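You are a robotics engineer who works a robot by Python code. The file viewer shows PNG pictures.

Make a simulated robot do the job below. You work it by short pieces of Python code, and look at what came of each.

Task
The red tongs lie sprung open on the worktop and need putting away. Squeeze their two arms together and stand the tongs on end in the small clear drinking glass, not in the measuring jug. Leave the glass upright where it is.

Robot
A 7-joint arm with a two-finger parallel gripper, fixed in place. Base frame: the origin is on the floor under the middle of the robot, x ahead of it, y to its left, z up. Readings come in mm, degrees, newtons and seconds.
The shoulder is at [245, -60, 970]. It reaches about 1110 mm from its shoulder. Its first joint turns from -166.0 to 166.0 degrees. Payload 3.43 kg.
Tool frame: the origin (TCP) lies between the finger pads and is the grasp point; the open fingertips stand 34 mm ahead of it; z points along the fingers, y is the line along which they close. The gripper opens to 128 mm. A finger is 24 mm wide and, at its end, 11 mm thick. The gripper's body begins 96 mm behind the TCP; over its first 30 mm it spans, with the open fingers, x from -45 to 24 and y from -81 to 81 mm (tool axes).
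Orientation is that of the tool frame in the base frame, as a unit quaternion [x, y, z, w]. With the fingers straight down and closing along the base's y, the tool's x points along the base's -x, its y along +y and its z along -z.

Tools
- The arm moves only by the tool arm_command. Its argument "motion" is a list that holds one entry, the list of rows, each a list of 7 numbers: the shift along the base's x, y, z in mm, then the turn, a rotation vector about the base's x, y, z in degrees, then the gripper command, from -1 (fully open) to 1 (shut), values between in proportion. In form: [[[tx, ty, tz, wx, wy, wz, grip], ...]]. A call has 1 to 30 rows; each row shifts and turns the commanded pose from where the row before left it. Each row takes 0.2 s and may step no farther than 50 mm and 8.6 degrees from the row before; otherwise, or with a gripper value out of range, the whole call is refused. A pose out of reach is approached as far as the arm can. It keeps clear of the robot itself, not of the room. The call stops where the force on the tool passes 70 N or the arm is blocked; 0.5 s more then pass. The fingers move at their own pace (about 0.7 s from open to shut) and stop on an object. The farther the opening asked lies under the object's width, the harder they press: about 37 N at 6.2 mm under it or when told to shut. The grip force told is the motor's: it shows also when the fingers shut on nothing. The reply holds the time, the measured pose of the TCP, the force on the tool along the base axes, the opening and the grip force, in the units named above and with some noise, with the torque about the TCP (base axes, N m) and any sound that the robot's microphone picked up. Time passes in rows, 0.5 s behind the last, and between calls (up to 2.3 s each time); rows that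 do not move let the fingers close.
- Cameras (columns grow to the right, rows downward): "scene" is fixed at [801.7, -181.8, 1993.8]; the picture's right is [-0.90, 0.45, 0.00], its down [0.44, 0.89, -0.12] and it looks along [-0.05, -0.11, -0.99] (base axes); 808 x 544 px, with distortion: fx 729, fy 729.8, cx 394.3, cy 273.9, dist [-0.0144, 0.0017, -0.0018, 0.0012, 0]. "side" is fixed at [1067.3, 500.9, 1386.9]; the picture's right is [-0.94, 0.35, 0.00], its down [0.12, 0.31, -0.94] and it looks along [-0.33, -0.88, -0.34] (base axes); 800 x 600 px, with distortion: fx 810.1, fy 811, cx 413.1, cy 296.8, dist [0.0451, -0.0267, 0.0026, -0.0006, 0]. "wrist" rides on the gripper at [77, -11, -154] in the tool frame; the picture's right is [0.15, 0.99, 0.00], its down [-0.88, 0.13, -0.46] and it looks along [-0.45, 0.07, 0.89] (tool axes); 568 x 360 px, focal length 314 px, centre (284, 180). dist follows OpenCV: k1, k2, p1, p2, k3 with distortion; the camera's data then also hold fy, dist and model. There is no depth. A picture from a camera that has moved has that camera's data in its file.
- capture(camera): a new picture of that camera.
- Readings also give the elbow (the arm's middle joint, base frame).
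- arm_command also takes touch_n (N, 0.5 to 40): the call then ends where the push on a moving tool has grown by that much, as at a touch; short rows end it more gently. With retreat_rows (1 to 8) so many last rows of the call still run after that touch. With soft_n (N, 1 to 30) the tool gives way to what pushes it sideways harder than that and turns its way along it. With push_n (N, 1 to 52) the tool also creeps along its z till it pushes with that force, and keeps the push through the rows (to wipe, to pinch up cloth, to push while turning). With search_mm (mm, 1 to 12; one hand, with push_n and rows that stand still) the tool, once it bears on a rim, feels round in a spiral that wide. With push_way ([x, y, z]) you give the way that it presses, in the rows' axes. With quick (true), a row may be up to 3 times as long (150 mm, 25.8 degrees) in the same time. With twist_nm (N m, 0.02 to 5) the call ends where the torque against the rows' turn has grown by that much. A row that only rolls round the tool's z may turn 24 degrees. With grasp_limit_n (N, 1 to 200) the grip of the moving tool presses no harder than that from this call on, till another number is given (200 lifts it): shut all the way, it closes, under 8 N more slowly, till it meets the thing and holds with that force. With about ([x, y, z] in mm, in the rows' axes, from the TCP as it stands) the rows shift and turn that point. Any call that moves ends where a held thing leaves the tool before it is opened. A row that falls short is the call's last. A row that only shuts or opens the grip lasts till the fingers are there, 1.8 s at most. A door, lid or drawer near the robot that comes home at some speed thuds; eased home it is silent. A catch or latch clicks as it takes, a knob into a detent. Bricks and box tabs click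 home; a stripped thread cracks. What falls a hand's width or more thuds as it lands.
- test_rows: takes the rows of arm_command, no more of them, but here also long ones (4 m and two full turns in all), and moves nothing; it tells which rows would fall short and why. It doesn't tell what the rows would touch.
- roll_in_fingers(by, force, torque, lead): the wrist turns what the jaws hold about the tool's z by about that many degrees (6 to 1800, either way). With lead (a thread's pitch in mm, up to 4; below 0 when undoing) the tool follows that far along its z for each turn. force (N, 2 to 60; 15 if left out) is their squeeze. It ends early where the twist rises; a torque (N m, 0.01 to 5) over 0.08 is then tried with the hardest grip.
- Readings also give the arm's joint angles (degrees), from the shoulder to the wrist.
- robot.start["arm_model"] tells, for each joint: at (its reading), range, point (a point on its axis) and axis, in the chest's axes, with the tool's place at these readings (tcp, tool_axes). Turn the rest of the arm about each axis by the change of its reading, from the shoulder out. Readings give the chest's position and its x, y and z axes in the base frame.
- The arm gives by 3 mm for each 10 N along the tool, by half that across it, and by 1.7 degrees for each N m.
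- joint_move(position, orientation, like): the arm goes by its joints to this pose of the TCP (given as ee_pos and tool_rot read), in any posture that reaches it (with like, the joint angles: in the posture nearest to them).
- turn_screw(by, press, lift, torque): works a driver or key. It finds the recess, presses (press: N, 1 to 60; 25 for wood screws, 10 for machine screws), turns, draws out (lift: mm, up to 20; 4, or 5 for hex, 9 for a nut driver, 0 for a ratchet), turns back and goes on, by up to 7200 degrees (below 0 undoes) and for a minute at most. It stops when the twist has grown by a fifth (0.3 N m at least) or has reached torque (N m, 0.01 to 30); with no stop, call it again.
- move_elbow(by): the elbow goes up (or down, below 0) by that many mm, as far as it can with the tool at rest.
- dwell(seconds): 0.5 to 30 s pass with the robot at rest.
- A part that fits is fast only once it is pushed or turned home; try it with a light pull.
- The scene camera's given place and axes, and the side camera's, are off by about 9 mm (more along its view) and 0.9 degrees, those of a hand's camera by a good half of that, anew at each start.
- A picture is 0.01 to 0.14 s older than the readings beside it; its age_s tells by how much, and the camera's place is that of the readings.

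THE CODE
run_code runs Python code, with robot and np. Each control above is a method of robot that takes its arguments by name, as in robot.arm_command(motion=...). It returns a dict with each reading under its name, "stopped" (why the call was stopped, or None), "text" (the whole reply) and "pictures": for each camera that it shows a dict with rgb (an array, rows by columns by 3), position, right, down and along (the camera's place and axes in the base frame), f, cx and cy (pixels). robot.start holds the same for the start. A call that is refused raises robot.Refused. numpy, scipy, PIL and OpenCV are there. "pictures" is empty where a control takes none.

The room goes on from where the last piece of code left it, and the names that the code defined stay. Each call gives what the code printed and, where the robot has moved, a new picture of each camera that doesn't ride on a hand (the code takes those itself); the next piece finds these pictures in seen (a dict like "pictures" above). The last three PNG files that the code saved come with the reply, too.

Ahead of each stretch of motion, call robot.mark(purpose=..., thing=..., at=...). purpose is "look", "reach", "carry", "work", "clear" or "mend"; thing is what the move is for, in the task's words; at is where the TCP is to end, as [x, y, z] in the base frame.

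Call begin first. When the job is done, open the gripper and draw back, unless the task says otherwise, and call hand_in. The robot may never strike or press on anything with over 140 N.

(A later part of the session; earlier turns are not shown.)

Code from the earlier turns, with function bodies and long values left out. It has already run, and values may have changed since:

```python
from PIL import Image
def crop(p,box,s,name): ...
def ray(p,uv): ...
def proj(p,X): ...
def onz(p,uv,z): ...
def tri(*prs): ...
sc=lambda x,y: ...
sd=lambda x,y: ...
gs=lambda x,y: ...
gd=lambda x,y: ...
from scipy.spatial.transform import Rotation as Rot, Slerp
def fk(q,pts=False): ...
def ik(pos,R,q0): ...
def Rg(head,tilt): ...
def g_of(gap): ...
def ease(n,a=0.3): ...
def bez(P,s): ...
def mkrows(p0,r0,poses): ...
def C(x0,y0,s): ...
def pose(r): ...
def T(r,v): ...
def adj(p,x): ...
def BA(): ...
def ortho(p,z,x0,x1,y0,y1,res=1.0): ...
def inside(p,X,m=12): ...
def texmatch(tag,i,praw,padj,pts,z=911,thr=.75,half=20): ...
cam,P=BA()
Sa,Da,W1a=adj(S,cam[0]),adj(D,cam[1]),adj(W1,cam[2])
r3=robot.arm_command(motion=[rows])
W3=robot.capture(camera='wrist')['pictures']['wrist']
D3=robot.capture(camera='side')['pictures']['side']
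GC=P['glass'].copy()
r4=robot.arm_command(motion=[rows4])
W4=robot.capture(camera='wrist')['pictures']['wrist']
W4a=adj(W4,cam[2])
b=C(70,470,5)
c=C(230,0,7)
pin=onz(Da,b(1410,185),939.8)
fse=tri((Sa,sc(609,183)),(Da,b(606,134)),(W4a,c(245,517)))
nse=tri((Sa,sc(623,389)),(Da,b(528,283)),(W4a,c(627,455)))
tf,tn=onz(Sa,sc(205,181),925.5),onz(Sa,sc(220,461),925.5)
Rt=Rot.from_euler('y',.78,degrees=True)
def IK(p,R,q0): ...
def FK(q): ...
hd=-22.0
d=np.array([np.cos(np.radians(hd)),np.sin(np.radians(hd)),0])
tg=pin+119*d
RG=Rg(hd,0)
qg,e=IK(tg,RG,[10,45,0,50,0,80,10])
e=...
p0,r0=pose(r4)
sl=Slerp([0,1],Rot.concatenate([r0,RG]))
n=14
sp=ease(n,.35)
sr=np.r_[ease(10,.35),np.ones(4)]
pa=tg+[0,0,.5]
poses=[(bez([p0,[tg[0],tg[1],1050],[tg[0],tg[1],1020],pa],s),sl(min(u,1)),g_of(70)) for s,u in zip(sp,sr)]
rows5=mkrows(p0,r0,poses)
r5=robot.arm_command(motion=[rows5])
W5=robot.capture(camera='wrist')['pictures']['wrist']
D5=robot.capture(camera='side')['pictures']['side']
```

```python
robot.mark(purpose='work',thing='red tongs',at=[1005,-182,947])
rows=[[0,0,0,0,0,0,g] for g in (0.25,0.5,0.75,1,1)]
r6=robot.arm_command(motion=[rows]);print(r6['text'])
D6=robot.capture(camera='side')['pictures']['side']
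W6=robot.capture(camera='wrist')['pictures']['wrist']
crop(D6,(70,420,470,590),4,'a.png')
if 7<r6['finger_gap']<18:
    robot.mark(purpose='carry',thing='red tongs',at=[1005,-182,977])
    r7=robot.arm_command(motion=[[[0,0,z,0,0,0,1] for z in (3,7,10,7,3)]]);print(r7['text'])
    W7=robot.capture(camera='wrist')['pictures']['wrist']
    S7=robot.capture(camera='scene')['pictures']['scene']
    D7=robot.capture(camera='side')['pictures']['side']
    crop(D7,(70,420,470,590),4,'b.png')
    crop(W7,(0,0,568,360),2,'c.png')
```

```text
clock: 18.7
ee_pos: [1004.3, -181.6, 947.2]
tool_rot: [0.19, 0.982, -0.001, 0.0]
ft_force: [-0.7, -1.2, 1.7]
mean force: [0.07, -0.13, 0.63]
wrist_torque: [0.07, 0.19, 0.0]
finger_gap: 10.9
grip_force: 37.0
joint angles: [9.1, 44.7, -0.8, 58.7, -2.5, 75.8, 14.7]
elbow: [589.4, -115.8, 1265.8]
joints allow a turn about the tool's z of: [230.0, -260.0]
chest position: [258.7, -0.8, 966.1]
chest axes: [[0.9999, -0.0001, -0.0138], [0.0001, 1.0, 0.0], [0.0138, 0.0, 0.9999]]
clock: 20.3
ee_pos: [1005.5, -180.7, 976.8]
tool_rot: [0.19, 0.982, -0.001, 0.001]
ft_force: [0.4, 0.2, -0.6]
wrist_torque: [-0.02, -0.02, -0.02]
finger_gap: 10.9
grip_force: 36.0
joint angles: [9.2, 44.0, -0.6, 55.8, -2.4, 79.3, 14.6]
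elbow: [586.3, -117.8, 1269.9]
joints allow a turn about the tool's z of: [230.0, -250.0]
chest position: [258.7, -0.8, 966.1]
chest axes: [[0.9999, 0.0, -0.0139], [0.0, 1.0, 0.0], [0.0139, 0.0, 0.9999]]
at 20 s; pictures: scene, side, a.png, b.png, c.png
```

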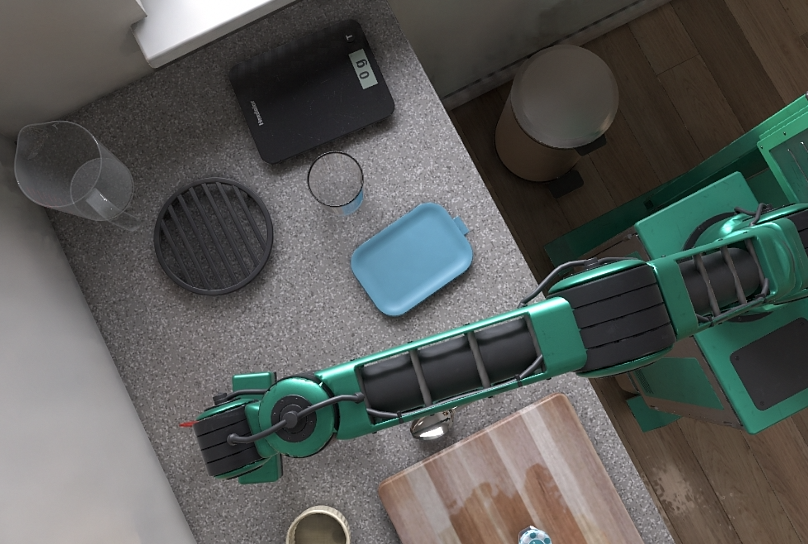

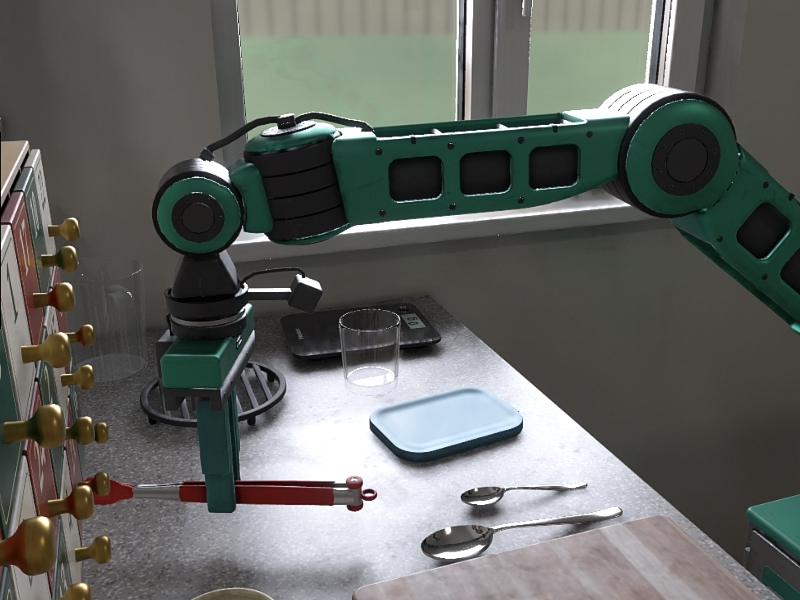

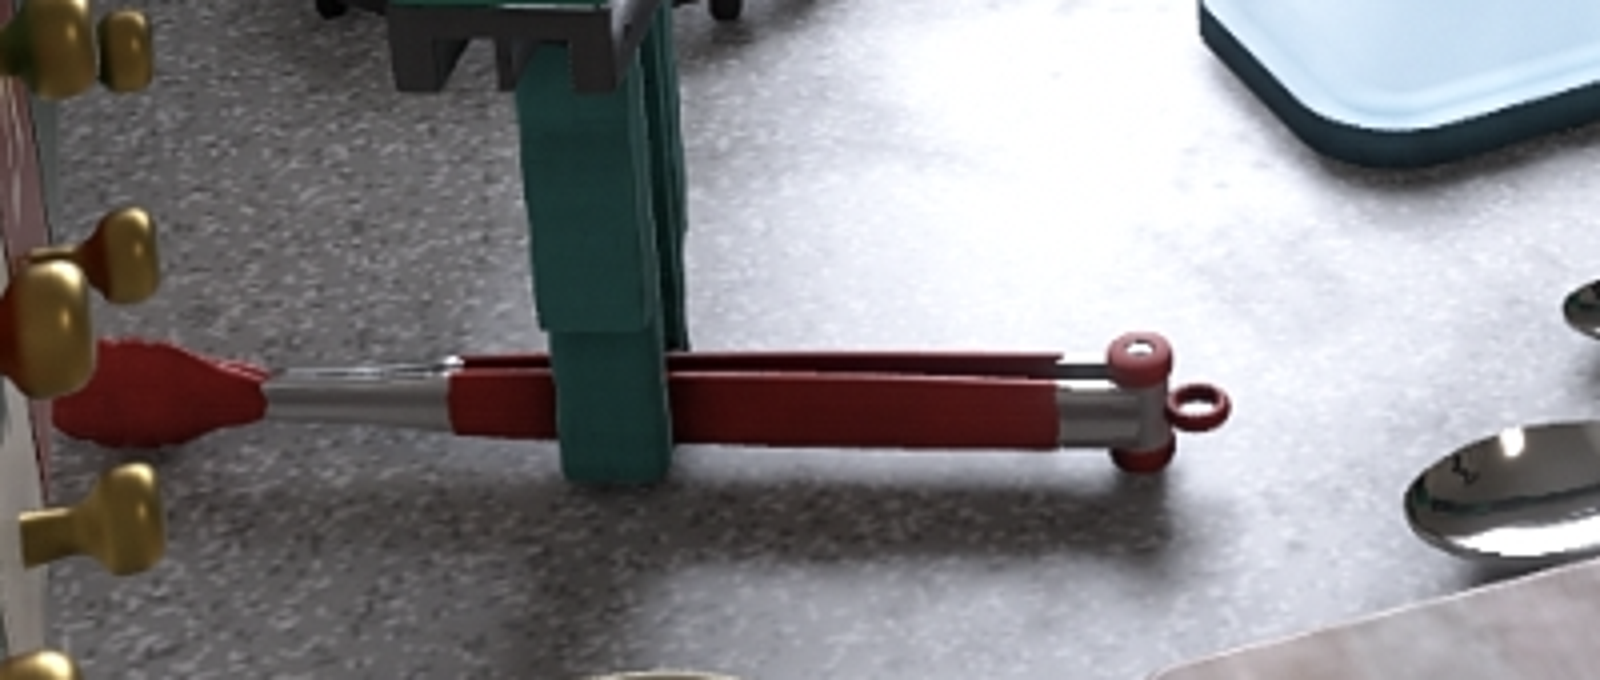

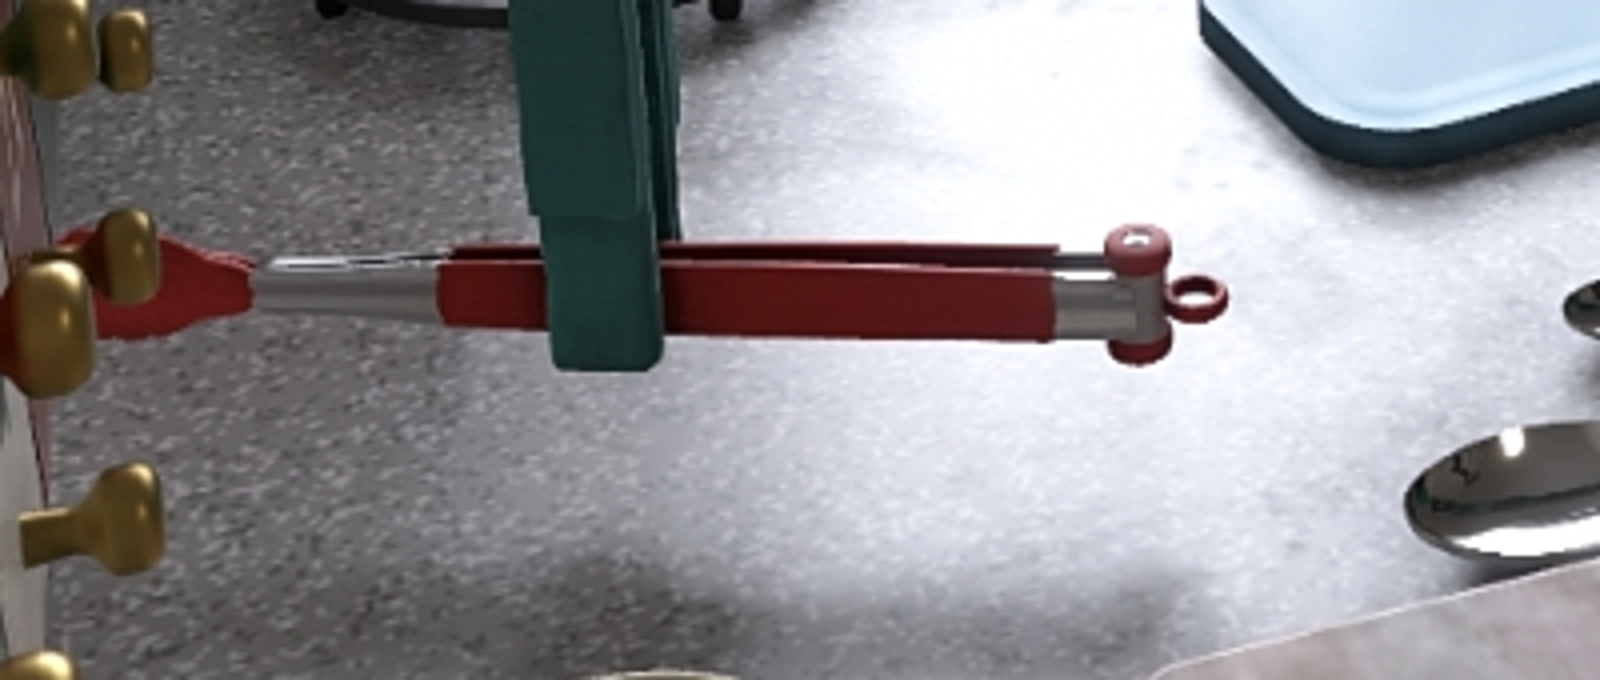

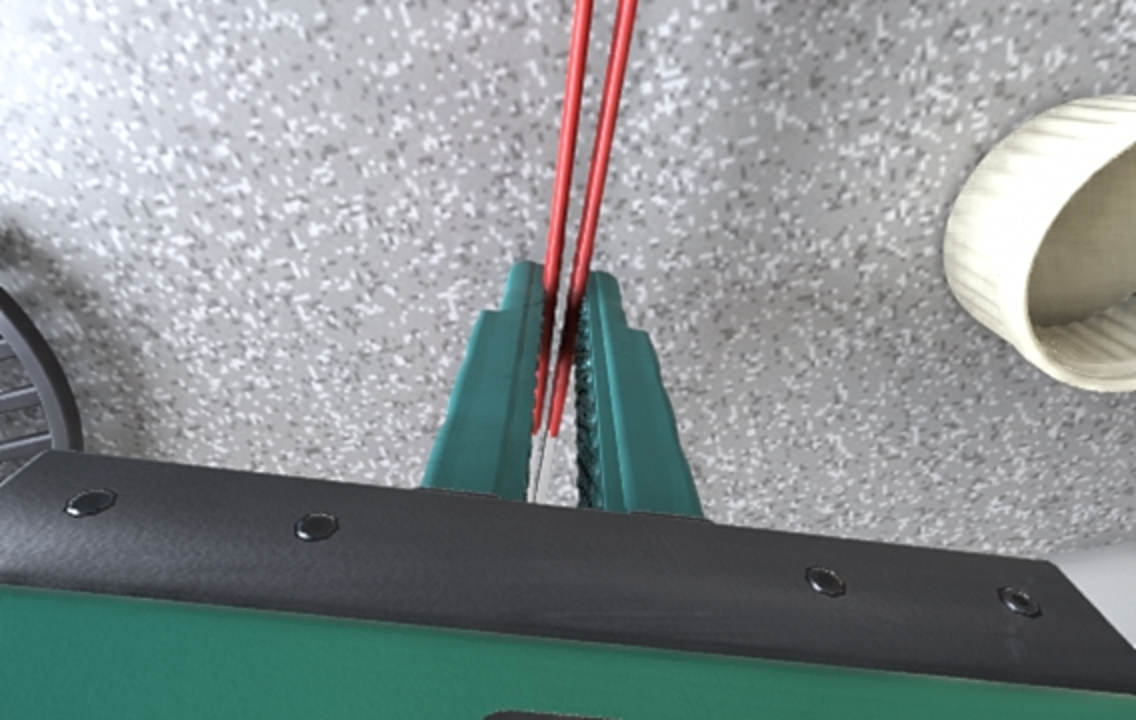

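```python
bb=C(70,420,4)
def onplaneT(r,p,uv,y=0):
    o,dv=ray(p,uv);P0,R=pose(r);o=R.inv().apply(o-P0);dv=R.inv().apply(dv);return o+dv*(y-o[1])/dv[1]
print('pin',onplaneT(r6,Da,bb(1138,348)),onplaneT(r7,Da,bb(1135,240)))
print('ring',onplaneT(r6,Da,bb(1199,407)),onplaneT(r7,Da,bb(1197,298)))
print('neck',onplaneT(r6,Da,bb(267,398),3),onplaneT(r7,Da,bb(253,289),3))
print('finger',onplaneT(r6,Da,bb(610,485),16),onplaneT(r7,Da,bb(602,371),16))
tipW=onz(Sa,(178,425),955);print('tip',pose(r7)[1].inv().apply(tipW-pose(r7)[0]))
Image.fromarray(np.hstack([W6['rgb'][0:260,220:350],W7['rgb'][0:260,220:350]])).resize((1040,1040),Image.BICUBIC).save('c.png')
crop(S7,(165,410,215,440),12,'a.png')
tipT=np.array([-141,0,22.]);ringT=np.array([142,0,22.])
p0,r0=pose(r7)
Rf=Rg(-22-170,-90);pf=np.array([GC[0],GC[1],1026])-Rf.apply(tipT);print(pf)
# orientation: heading, forward lean and roll, all together
def ori(u):
    return Rg(-22+10*u,90*u)*Rot.from_euler('z',180*u,degrees=True)
print(np.degrees((ori(1)*Rf.inv()).magnitude()))
N=36
sp=ease(N,.25);sr=np.r_[0,ease(N-1,.25)]
poses=[(bez([p0,p0+[-10,0,110],[860,-350,1200],pf],s),ori(min(u,1)),1) for s,u in zip(sp,sr)]
q=np.array(r7['joint angles'])
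for p,R,g in poses[::2]+poses[-1:]:
    q,e=IK(p,R,q);print(p.round(0),(p+R.apply(tipT)).round(0),(p+R.apply(ringT)).round(0),q.round(0),round(e,1))
rows8=mkrows(p0,r0,poses)
```

```text
pin [120.944  -0.      7.79 ] [122.008   0.      7.187]
ring [134.982   0.     23.85 ] [136.117   0.     22.551]
neck [-85.52    3.     21.149] [-84.031   3.     20.312]
finger [-2.008 16.    35.272] [-0.15  16.    32.955]
tip [-141.974   -0.293   22.133]
[ 759.515 -434.289 1167.   ]
1.2840089341346794e-14
[1005. -181.  978.] [1136. -234.  956.] [ 874. -128.  956.] [ 9. 44. -0. 55. -2. 80. 15.] 0.0
[1004. -181.  985.] [1134. -239.  966.] [ 875. -123.  961.] [ 9. 43. -0. 56. -1. 79. 16.] 0.0
[1002. -183. 1000.] [1125. -254.  988.] [ 881. -112.  967.] [ 9. 40. -0. 60.  2. 75. 19.] 0.0
[ 996. -188. 1019.] [1106. -279. 1019.] [ 891. -100.  976.] [ 9. 36.  0. 65.  6. 69. 25.] 0.0
[ 987. -198. 1040.] [1077. -308. 1051.] [906. -92. 987.] [10. 31.  1. 72.  8. 62. 35.] 0.0
[ 975. -211. 1061.] [1041. -336. 1079.] [ 923.  -90. 1003.] [11. 26.  2. 78.  7. 54. 46.] 0.0
[ 960. -227. 1081.] [ 999. -363. 1099.] [ 940.  -97. 1025.] [12. 21.  1. 85.  5. 46. 58.] 0.0
[ 944. -245. 1100.] [ 956. -387. 1112.] [ 955. -110. 1052.] [14. 16.  1. 91.  3. 38. 70.] 0.0
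[ 926. -265. 1118.] [ 914. -408. 1116.] [ 965. -131. 1086.] [17. 12.  0. 96.  0. 31. 81.] 0.0
[ 907. -287. 1133.] [ 876. -425. 1112.] [ 968. -157. 1124.] [ 21.   8.  -0. 102.  -3.  23.  92.] 0.0
[ 886. -309. 1146.] [ 843. -438. 1103.] [ 963. -189. 1164.] [ 25.   5.  -1. 107.  -8.  15. 102.] 0.0
[ 865. -332. 1157.] [ 817. -448. 1089.] [ 950. -226. 1204.] [ 30.   3.  -1. 111. -14.   7. 112.] 0.0
[ 843. -355. 1165.] [ 798. -453. 1072.] [ 927. -266. 1241.] [ 36.   2.  -1. 115. -21.  -2. 121.] 0.0
[ 821. -377. 1171.] [ 786. -455. 1056.] [ 897. -309. 1272.] [ 43.   2.  -1. 119. -29.  -9. 128.] 0.0
[ 800. -398. 1173.] [ 781. -453. 1042.] [ 860. -353. 1295.] [ 49.   3.  -1. 122. -39. -17. 134.] 0.0
[ 781. -416. 1172.] [ 780. -448. 1033.] [ 825. -392. 1307.] [ 55.   6.  -1. 124. -48. -23. 138.] 0.0
[ 767. -428. 1169.] [ 780. -443. 1028.] [ 798. -422. 1310.] [ 60.   9.  -1. 126. -56. -26. 140.] 0.0
[ 760. -434. 1167.] [ 781. -439. 1026.] [ 783. -437. 1309.] [ 62.  11.  -0. 126. -61. -28. 140.] 0.0
[ 760. -434. 1167.] [ 781. -439. 1026.] [ 781. -439. 1309.] [ 62.  11.  -0. 126. -61. -28. 140.] 0.0
rows 36 max step 16.6 6.9
at 20 s; pictures: c.png, a.png
```

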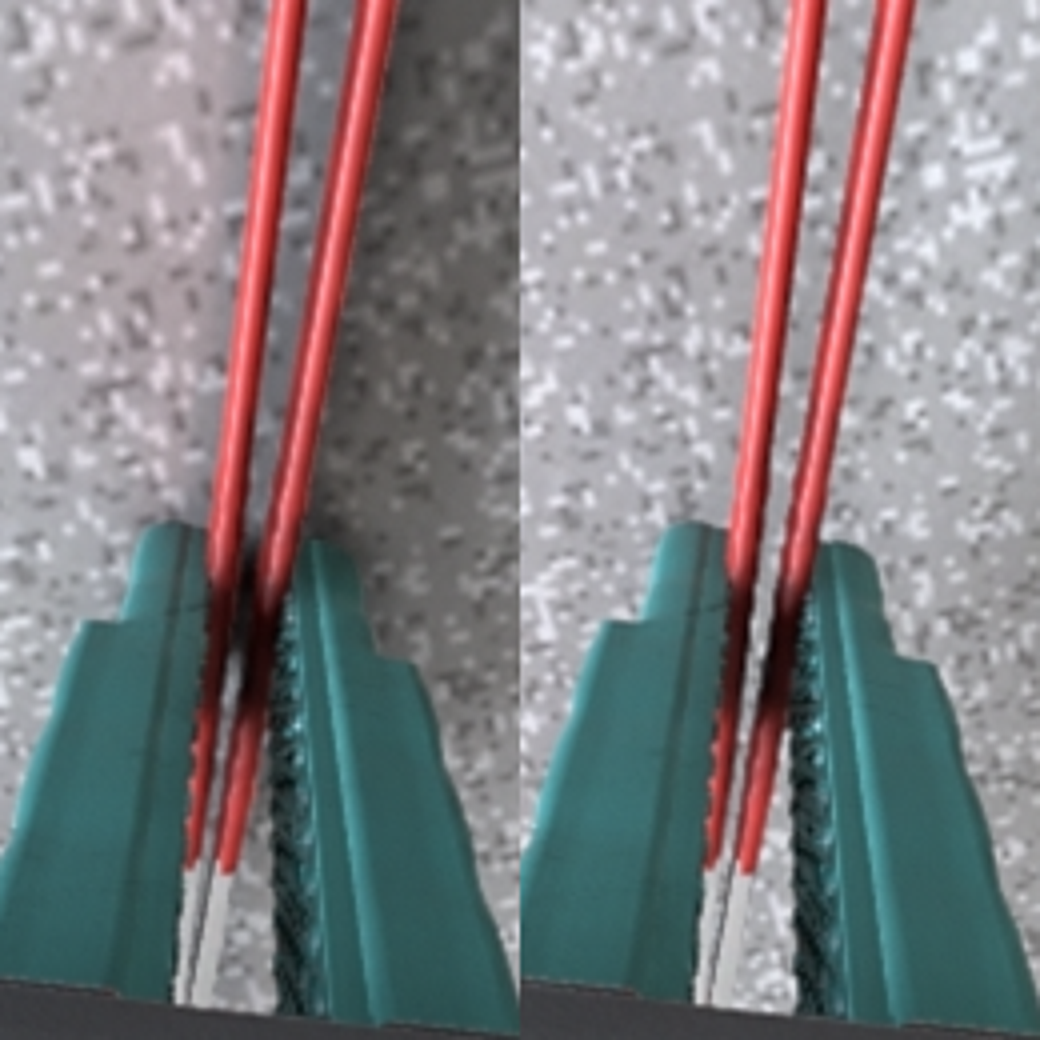

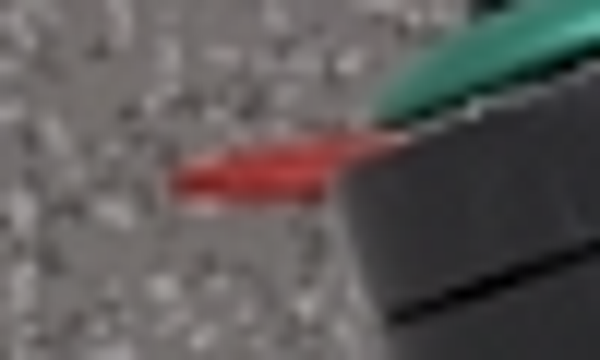

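```python
tipT=np.array([-141.5,0,22.])
pf=np.array([GC[0],GC[1],1026])-Rf.apply(tipT);pend=pf-[0,0,102.5]
N=30
sp=ease(N,.25);sr=ease(N,.27)
poses=[(bez([p0,p0+[-10,0,110],[860,-350,1200],pf],s),ori(min(u,1)),1) for s,u in zip(sp,sr)]
rows8=mkrows(p0,r0,poses)
print(min((p+R.apply(ringT))[2] for p,R,g in poses),min((p+R.apply(tipT))[2] for p,R,g in poses[10:]))
t=robot.test_rows(motion=[rows8])['text'];print(t)
t2=robot.test_rows(motion=[mkrows(p0,r0,poses[1::2]+[(pend-[0,0,5],Rf,1),(pend+[-80,17,30],Rf,0)])])['text'];print(t2)
assert 'every row' in t and 'every row' in t2
robot.mark(purpose='carry',thing='red tongs',at=pend.round(0).tolist())
r8=robot.arm_command(motion=[rows8]);print(r8['text'])
W8=robot.capture(camera='wrist')['pictures']['wrist']
S8=robot.capture(camera='scene')['pictures']['scene']
D8=robot.capture(camera='side')['pictures']['side']
crop(S8,(260,80,420,240),6,'a.png')
crop(D8,(280,50,480,410),3,'b.png')
crop(W8,(0,0,568,360),2,'c.png')
```

```text
rows 30 max step 19.9 8.2
955.3098501073872 1026.0
every row is in reach
rows 17 max step 107.5 16.4
every row is in reach
clock: 26.8
ee_pos: [758.3, -434.8, 1168.3]
tool_rot: [0.702, -0.073, 0.704, 0.074]
ft_force: [-0.1, -0.4, -0.3]
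wrist_torque: [0.01, 0.02, 0.03]
finger_gap: 10.9
grip_force: 36.9
joint angles: [61.9, 11.0, -1.0, 126.1, -61.8, -28.2, 140.0]
elbow: [306.8, -172.6, 1405.9]
joints allow a turn about the tool's z of: [30.0, -310.0]
chest position: [258.6, -0.8, 966.1]
chest axes: [[0.9999, 0.0, -0.0137], [0.0, 1.0, 0.0001], [0.0137, -0.0001, 0.9999]]
at 27 s; pictures: scene, side, a.png, b.png, c.png
```

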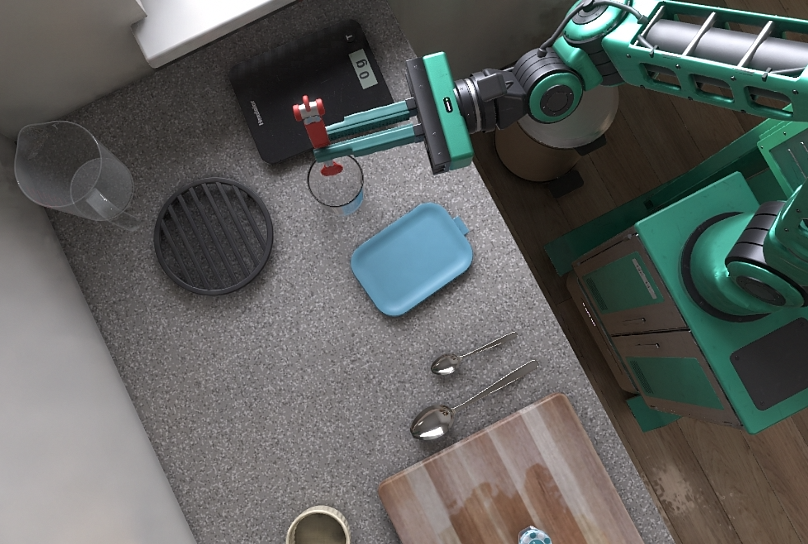

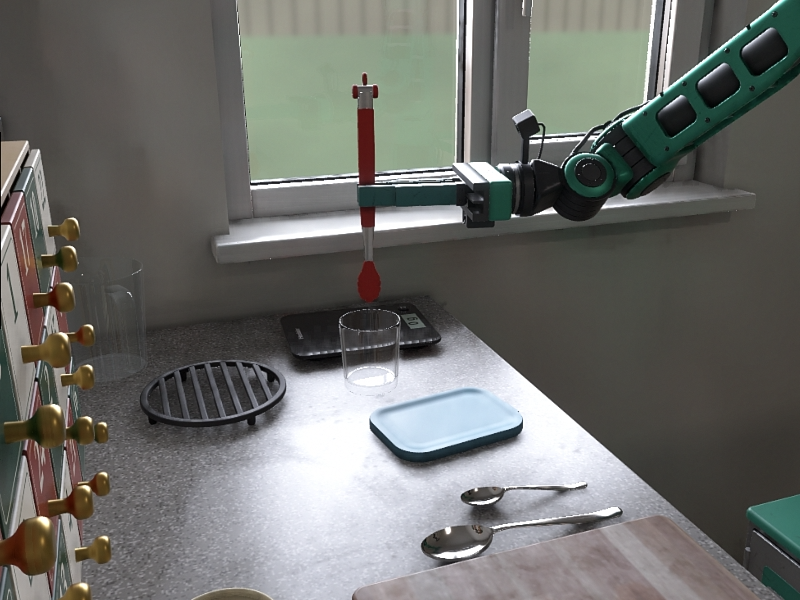

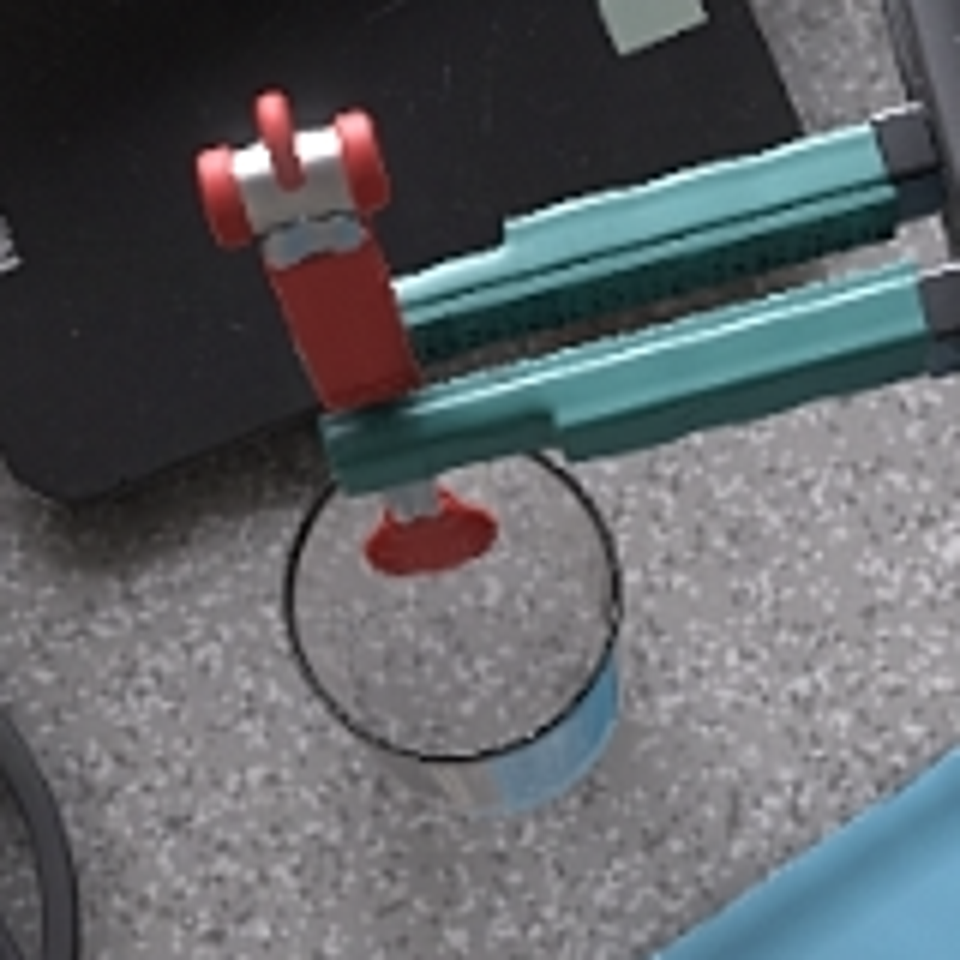

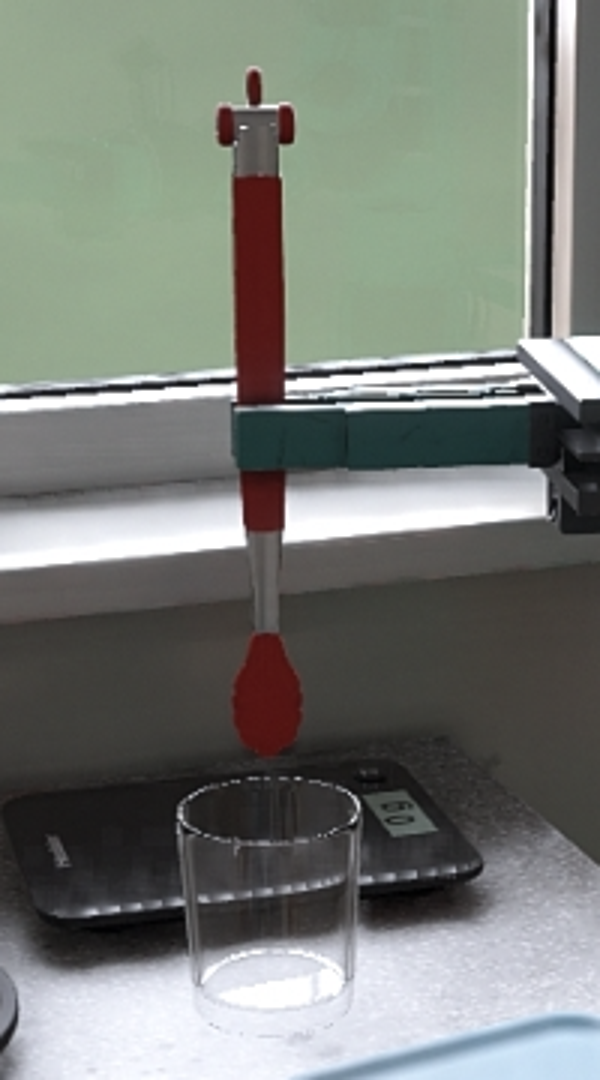

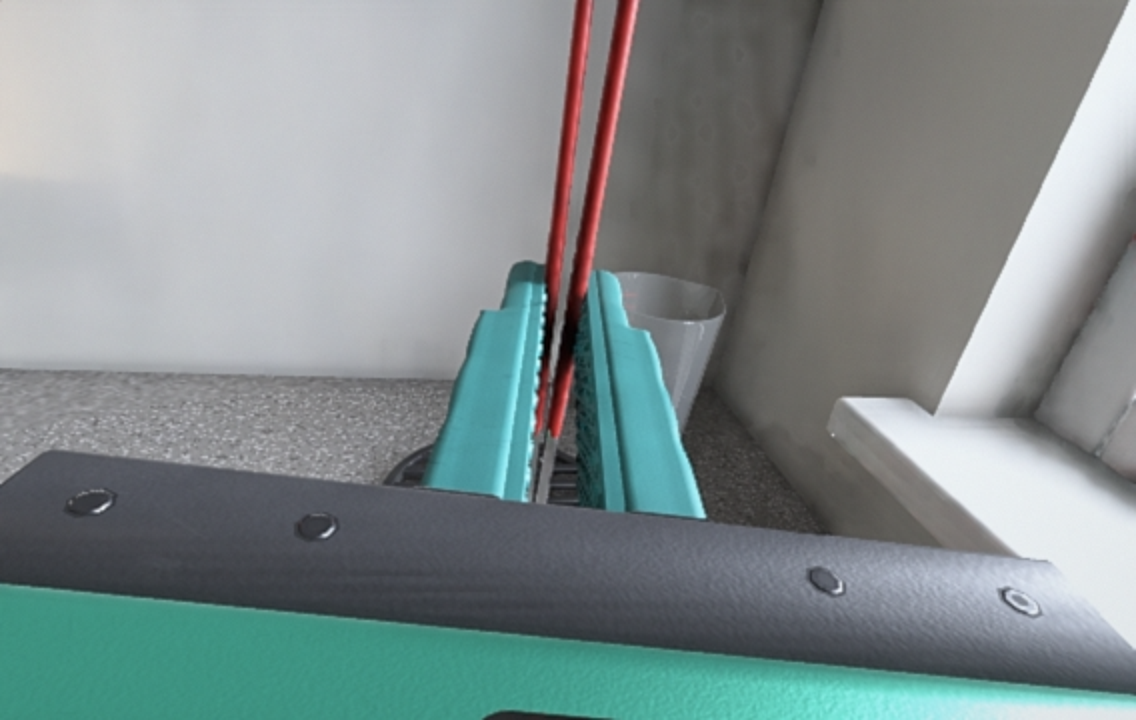

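```python
a=C(260,80,6);b=C(280,50,3)
pad,e=tri((Sa,a(431,538)),(Da,b(268,713)));print('paddle',pad,e)
print('tip',tri((Sa,a(438,565)),(Da,b(269,756))),'pred',T(r8,tipT))
print('hinge',tri((Sa,a(293,178)),(Da,b(256,124))),'pred',T(r8,[122,0,22]))
print('rim',GC, 'dia',np.linalg.norm(onz(Sa,gs(158,446),GC[2])-onz(Sa,gs(664,446),GC[2])))
for z in [910,915,920,925]: print(z,(proj(Da,[GC[0],GC[1],z])[0]+.5-[320,295])*9)
```

```text
paddle [ 780.2 -441.5 1045.6] [np.float64(0.3), np.float64(0.3)]
tip (array([ 780.8, -440.4, 1026.6]), [np.float64(0.5), np.float64(0.5)]) pred [ 780.202 -439.591 1026.866]
hinge (array([ 779.5, -439. , 1289.9]), [np.float64(0.1), np.float64(0.1)]) pred [ 779.499 -439.143 1290.365]
rim [ 781.034 -438.863 1002.037] dia 78.8420906271773
910 [462.977 807.999]
915 [462.228 777.254]
920 [461.476 746.418]
925 [460.721 715.491]
at 27 s; pictures: none, as the robot has not moved
```

```python
robot.mark(purpose='carry',thing='red tongs',at=[759,-433,1064])
s=np.diff(np.r_[0,ease(10,.4)])
r9=robot.arm_command(motion=[[[.6*k,1.8*k,-95*k,0,0,0,1] for k in s]]);print(r9['text'])
if not r9['stopped'] and np.linalg.norm(r9['ft_force'])<2.5:
    r10=robot.arm_command(motion=[[[0,0,-1.8,0,0,0,1]]*8],touch_n=2);print(r10['text'])
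S9=robot.capture(camera='scene')['pictures']['scene']
D9=robot.capture(camera='side')['pictures']['side']
crop(S9,(260,80,420,240),6,'a.png')
crop(D9,(280,130,480,410),4,'b.png')
```

```text
clock: 29.3
ee_pos: [759.0, -432.5, 1073.2]
tool_rot: [0.703, -0.073, 0.704, 0.074]
ft_force: [0.8, 0.6, -1.4]
wrist_torque: [0.01, 0.05, -0.01]
finger_gap: 10.9
grip_force: 37.0
joint angles: [63.3, 22.9, 0.2, 131.7, -71.9, -34.8, 120.9]
elbow: [342.0, -253.6, 1373.9]
joints allow a turn about the tool's z of: [50.0, -290.0]
chest position: [258.6, -0.8, 966.1]
chest axes: [[0.9999, 0.0, -0.0137], [0.0, 1.0, 0.0001], [0.0137, -0.0001, 0.9999]]
clock: 31.3
ee_pos: [760.0, -432.8, 1062.8]
tool_rot: [0.703, -0.073, 0.704, 0.074]
ft_force: [0.2, 0.7, -0.8]
wrist_torque: [0.0, 0.02, -0.01]
finger_gap: 10.9
grip_force: 36.9
joint angles: [63.5, 24.5, 0.4, 132.0, -73.0, -35.4, 118.7]
elbow: [344.9, -262.6, 1367.7]
joints allow a turn about the tool's z of: [50.0, -290.0]
chest position: [258.6, -0.8, 966.1]
chest axes: [[0.9999, 0.0, -0.0138], [0.0, 1.0, 0.0001], [0.0138, -0.0001, 0.9999]]
stopped in row 8: the force on the tool changed by as much as was asked; the commanded pose now lies on the row's line, as far along as the tool got
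at 31 s; pictures: scene, side, a.png, b.png
```

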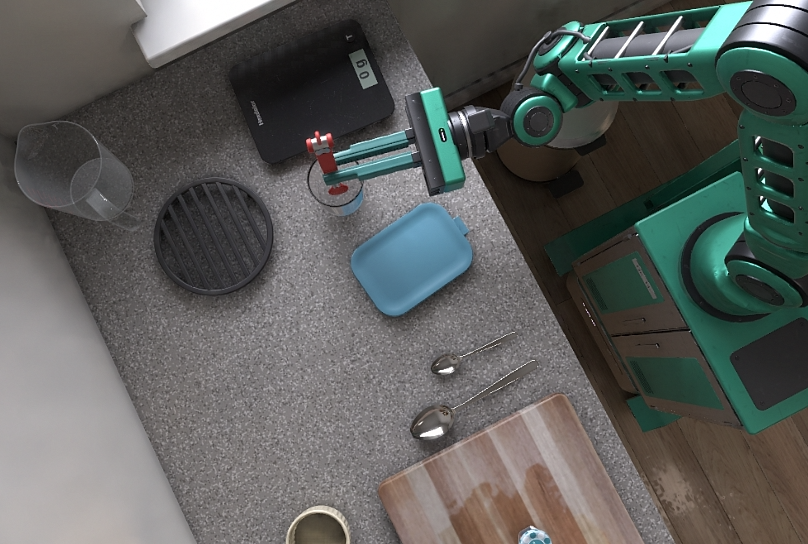

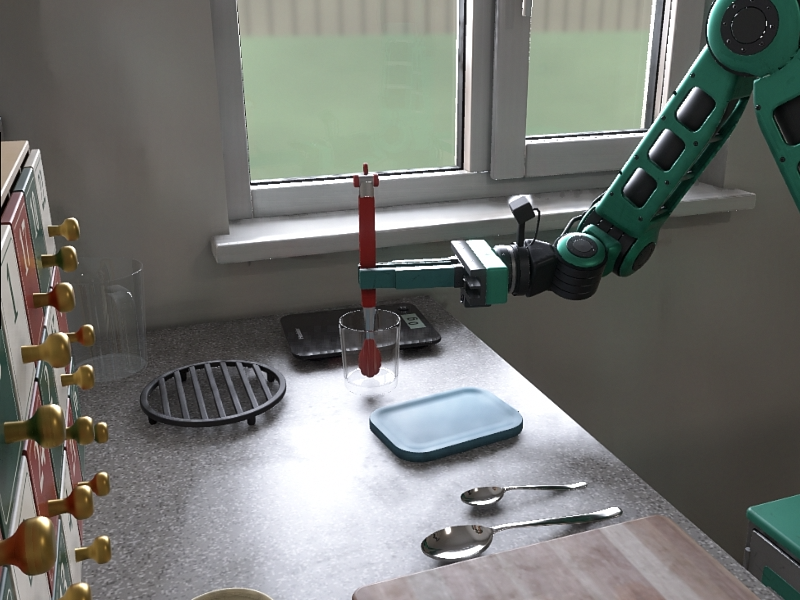

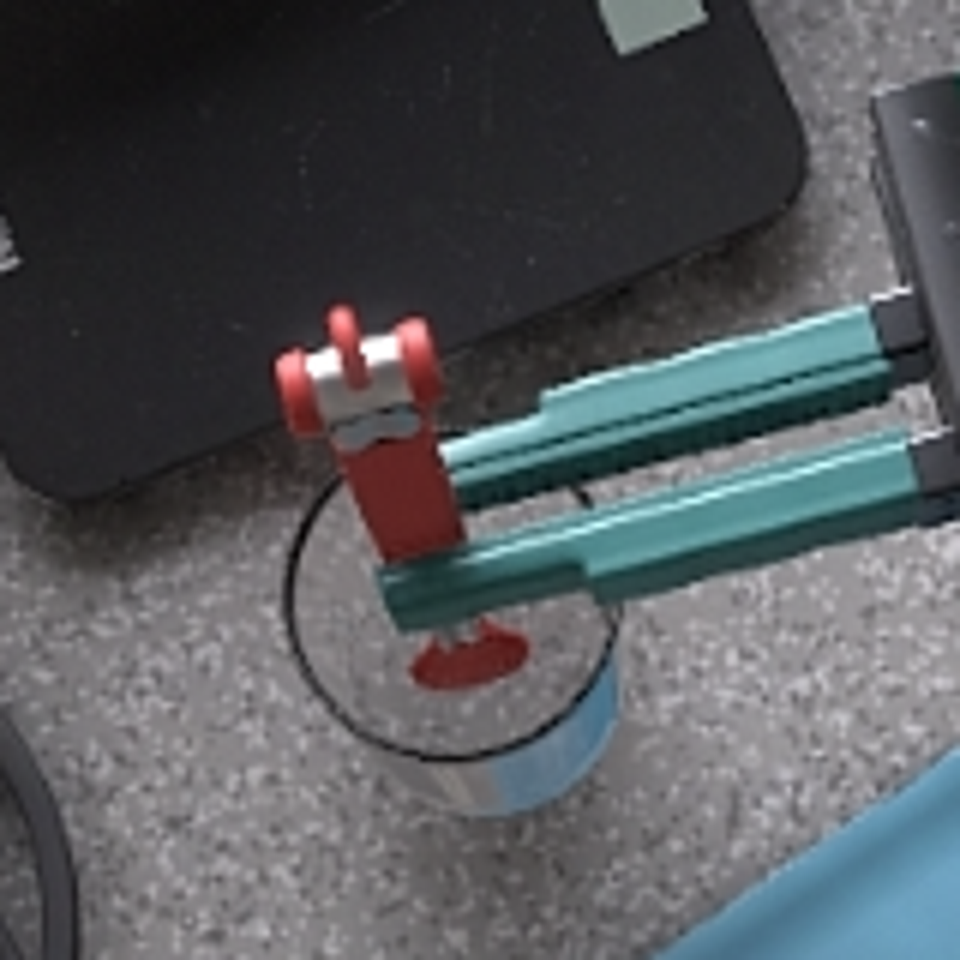

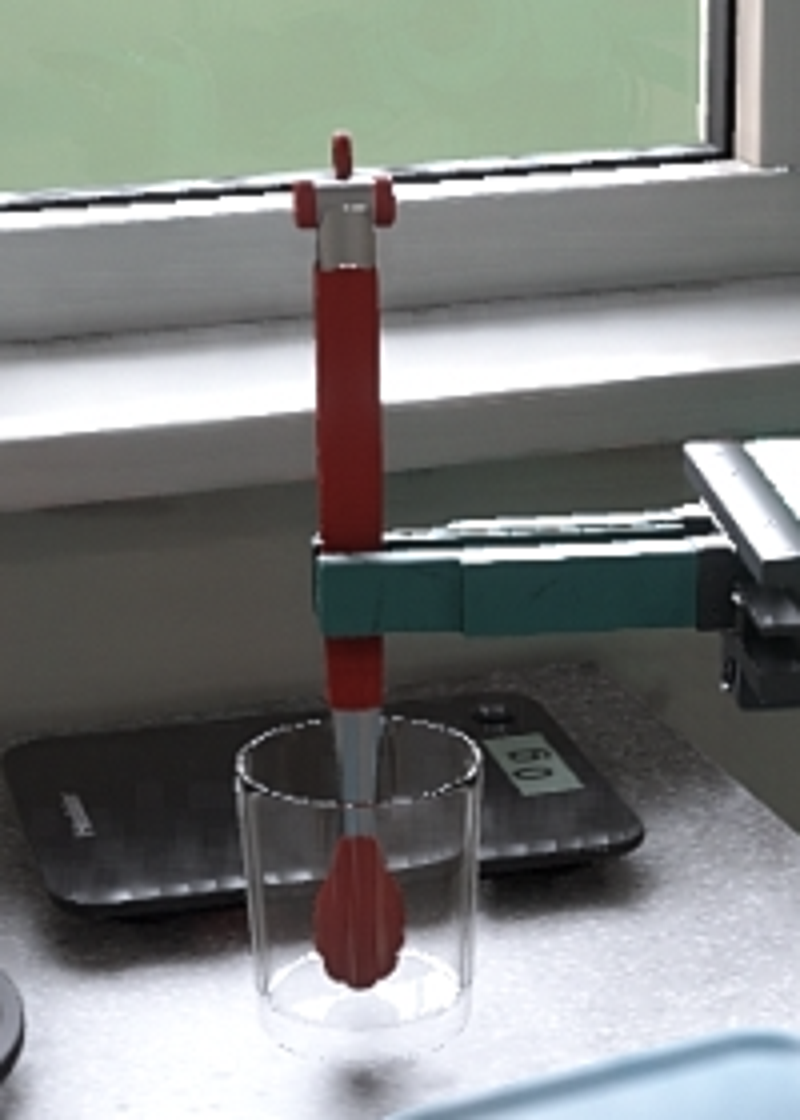

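```python
robot.mark(purpose='clear',thing='red tongs',at=[760,-433,1063])
r11=robot.arm_command(motion=[[[0,0,0,0,0,0,g_of(g)] for g in (14,19,24,29,34,39,45,55,70)]]);print(r11['text'])
S11=robot.capture(camera='scene')['pictures']['scene']
D11=robot.capture(camera='side')['pictures']['side']
W11=robot.capture(camera='wrist')['pictures']['wrist']
crop(S11,(260,80,420,240),6,'a.png')
crop(D11,(280,130,480,410),4,'b.png')
crop(W11,(0,0,568,360),2,'c.png')
```

```text
clock: 34.4
ee_pos: [759.7, -432.8, 1062.4]
tool_rot: [0.704, -0.075, 0.702, 0.074]
ft_force: [0.4, -0.8, 0.1]
mean force: [-0.12, -0.06, -0.18]
wrist_torque: [0.0, 0.04, -0.01]
finger_gap: 70.0
grip_force: 0.0
joint angles: [63.3, 24.2, 0.3, 132.1, -72.5, -35.6, 119.2]
elbow: [346.5, -258.2, 1369.8]
joints allow a turn about the tool's z of: [50.0, -290.0]
chest position: [258.6, -0.8, 966.2]
chest axes: [[0.9999, 0.0, -0.0137], [0.0, 1.0, 0.0001], [0.0137, -0.0001, 0.9999]]
at 34 s; pictures: scene, side, a.png, b.png, c.png
```

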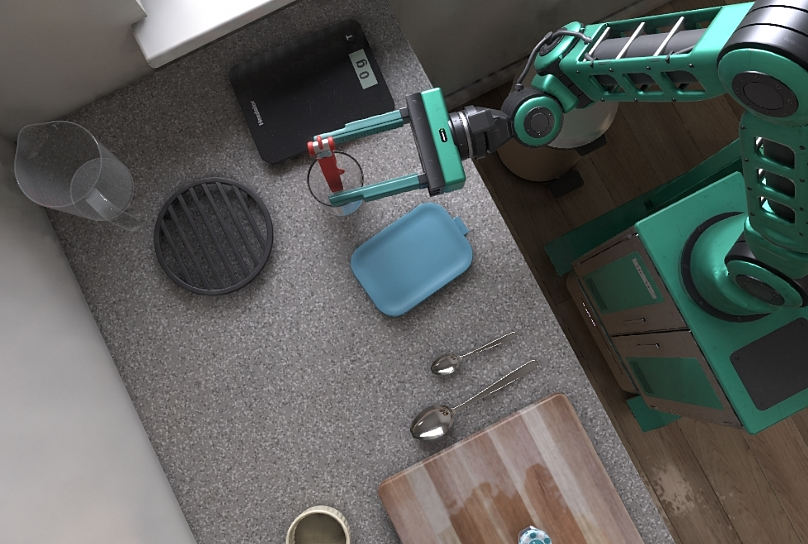

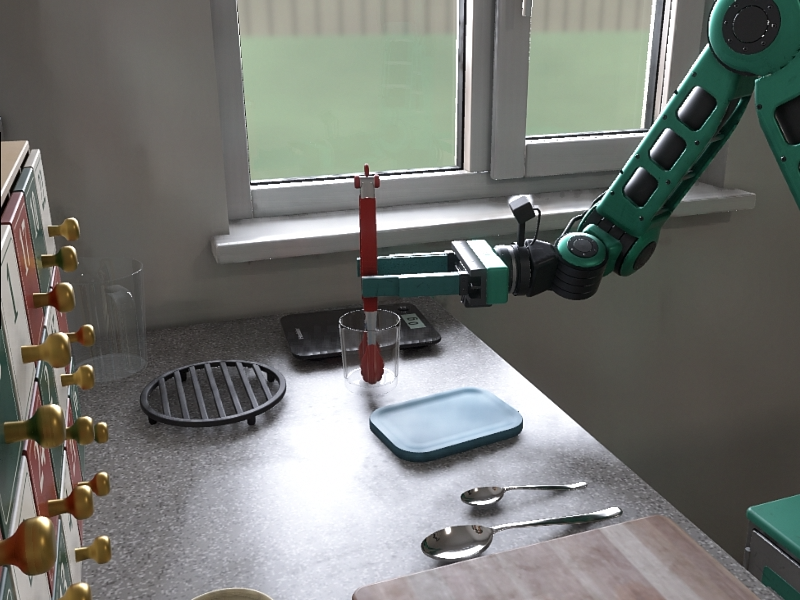

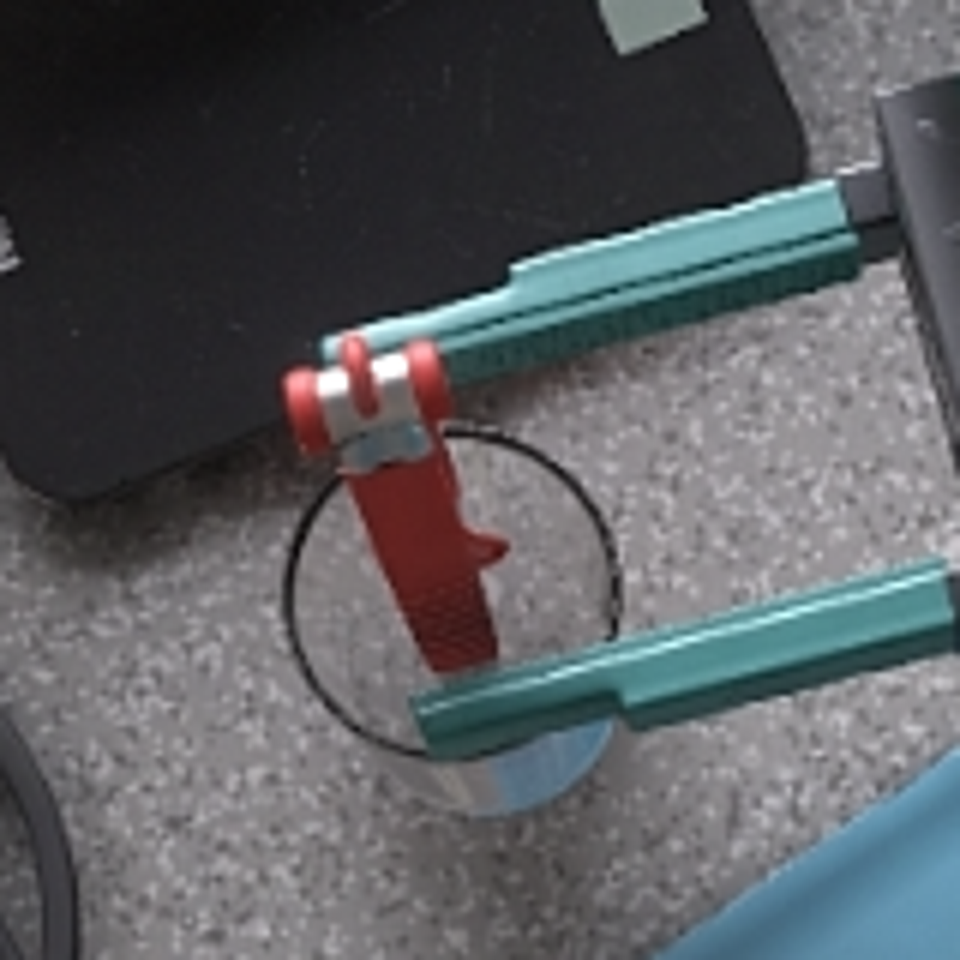

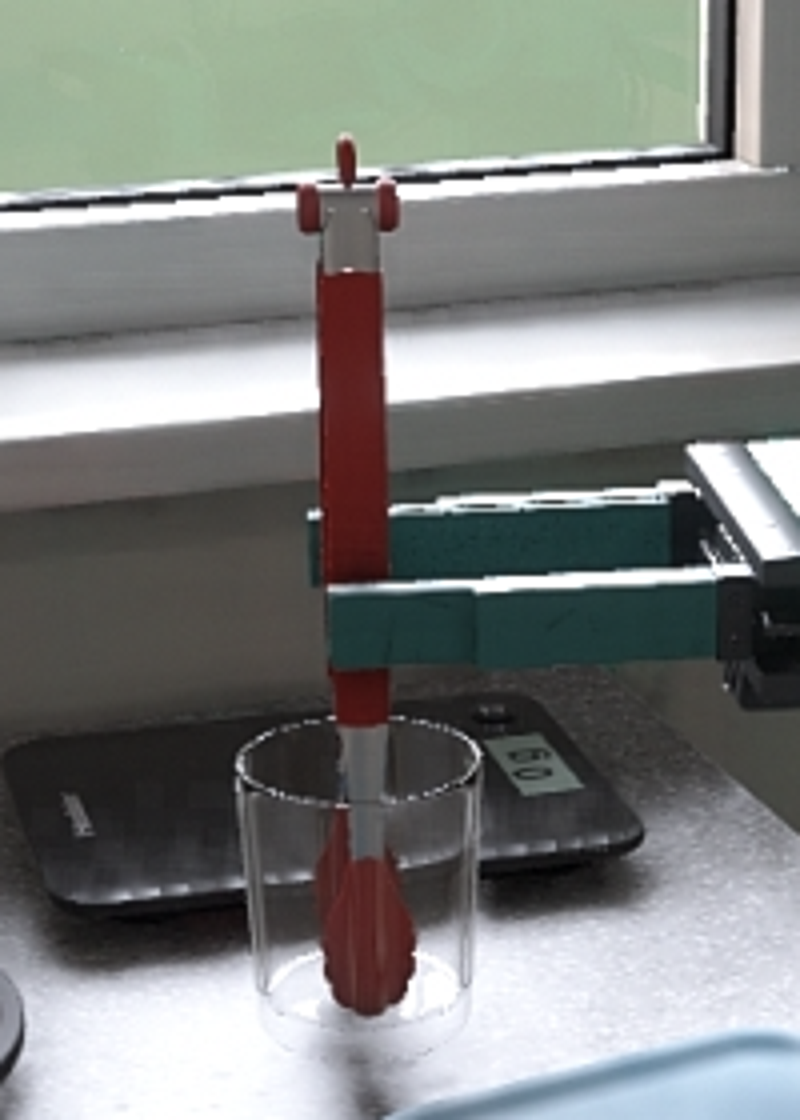

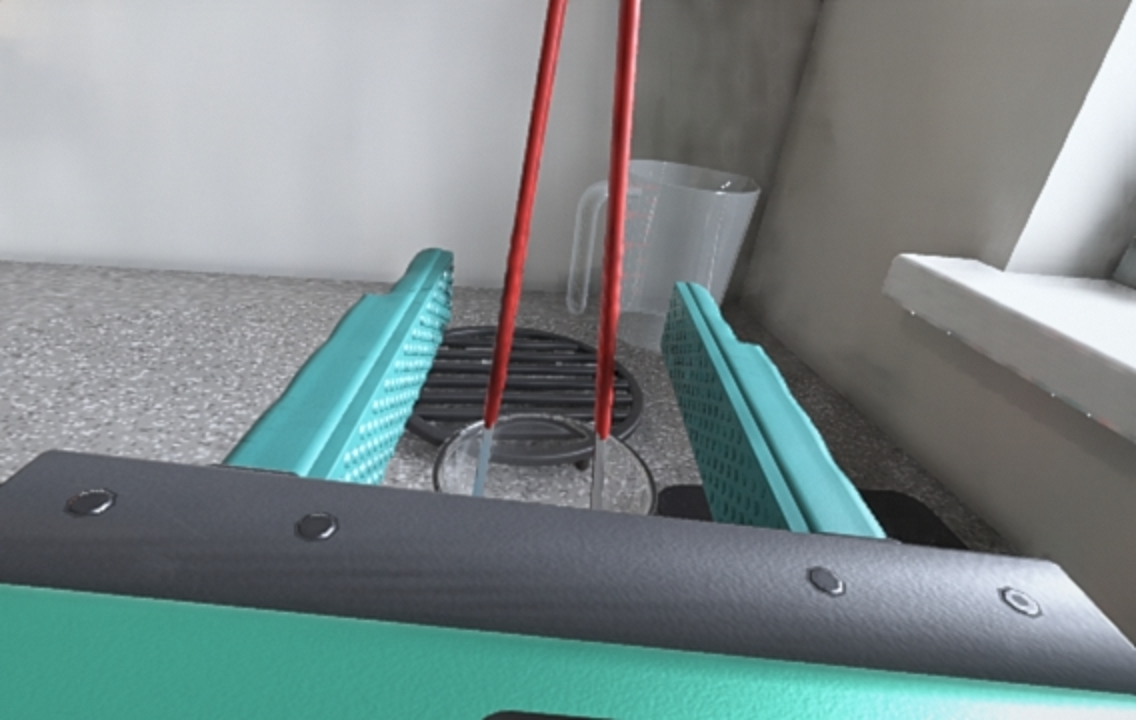

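```python
p0,r0=pose(r11);zt=r0.apply([0,0,1])
pe=p0-110*zt+[0,0,80]
rows=mkrows(p0,r0,[(bez([p0,p0-60*zt+[0,0,15],pe],s),r0,g_of(min(128,76+70*s))) for s in ease(9,.4)])
t=robot.test_rows(motion=[rows])['text'];print(t,IK(pe,r0,r11['joint angles']))
assert 'every row' in t
robot.mark(purpose='clear',thing='red tongs',at=pe.round(0).tolist())
r12=robot.arm_command(motion=[rows]);print(r12['text'])
S12=robot.capture(camera='scene')['pictures']['scene']
D12=robot.capture(camera='side')['pictures']['side']
W12=robot.capture(camera='wrist')['pictures']['wrist']
crop(S12,(260,80,420,240),6,'a.png')
crop(D12,(280,130,480,410),4,'b.png')
crop(W12,(0,0,568,360),2,'c.png')
```

```text
rows 9 max step 22.3 0.0
every row is in reach (array([ 76.704,   8.566,  -2.149, 140.059, -78.173, -20.183, 123.655]), np.float64(0.0007973575037987603))
clock: 36.6
ee_pos: [652.1, -410.0, 1141.9]
tool_rot: [0.703, -0.075, 0.704, 0.074]
ft_force: [0.0, -0.1, 0.0]
wrist_torque: [-0.02, -0.04, 0.02]
finger_gap: 127.4
grip_force: 0.1
joint angles: [76.6, 9.0, -2.5, 140.0, -78.8, -20.2, 123.1]
elbow: [267.8, -169.7, 1413.8]
joints allow a turn about the tool's z of: [50.0, -290.0]
chest position: [258.5, -0.8, 966.2]
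chest axes: [[0.9999, 0.0, -0.0136], [0.0, 1.0, 0.0], [0.0136, 0.0, 0.9999]]
at 37 s; pictures: scene, side, a.png, b.png, c.png
```

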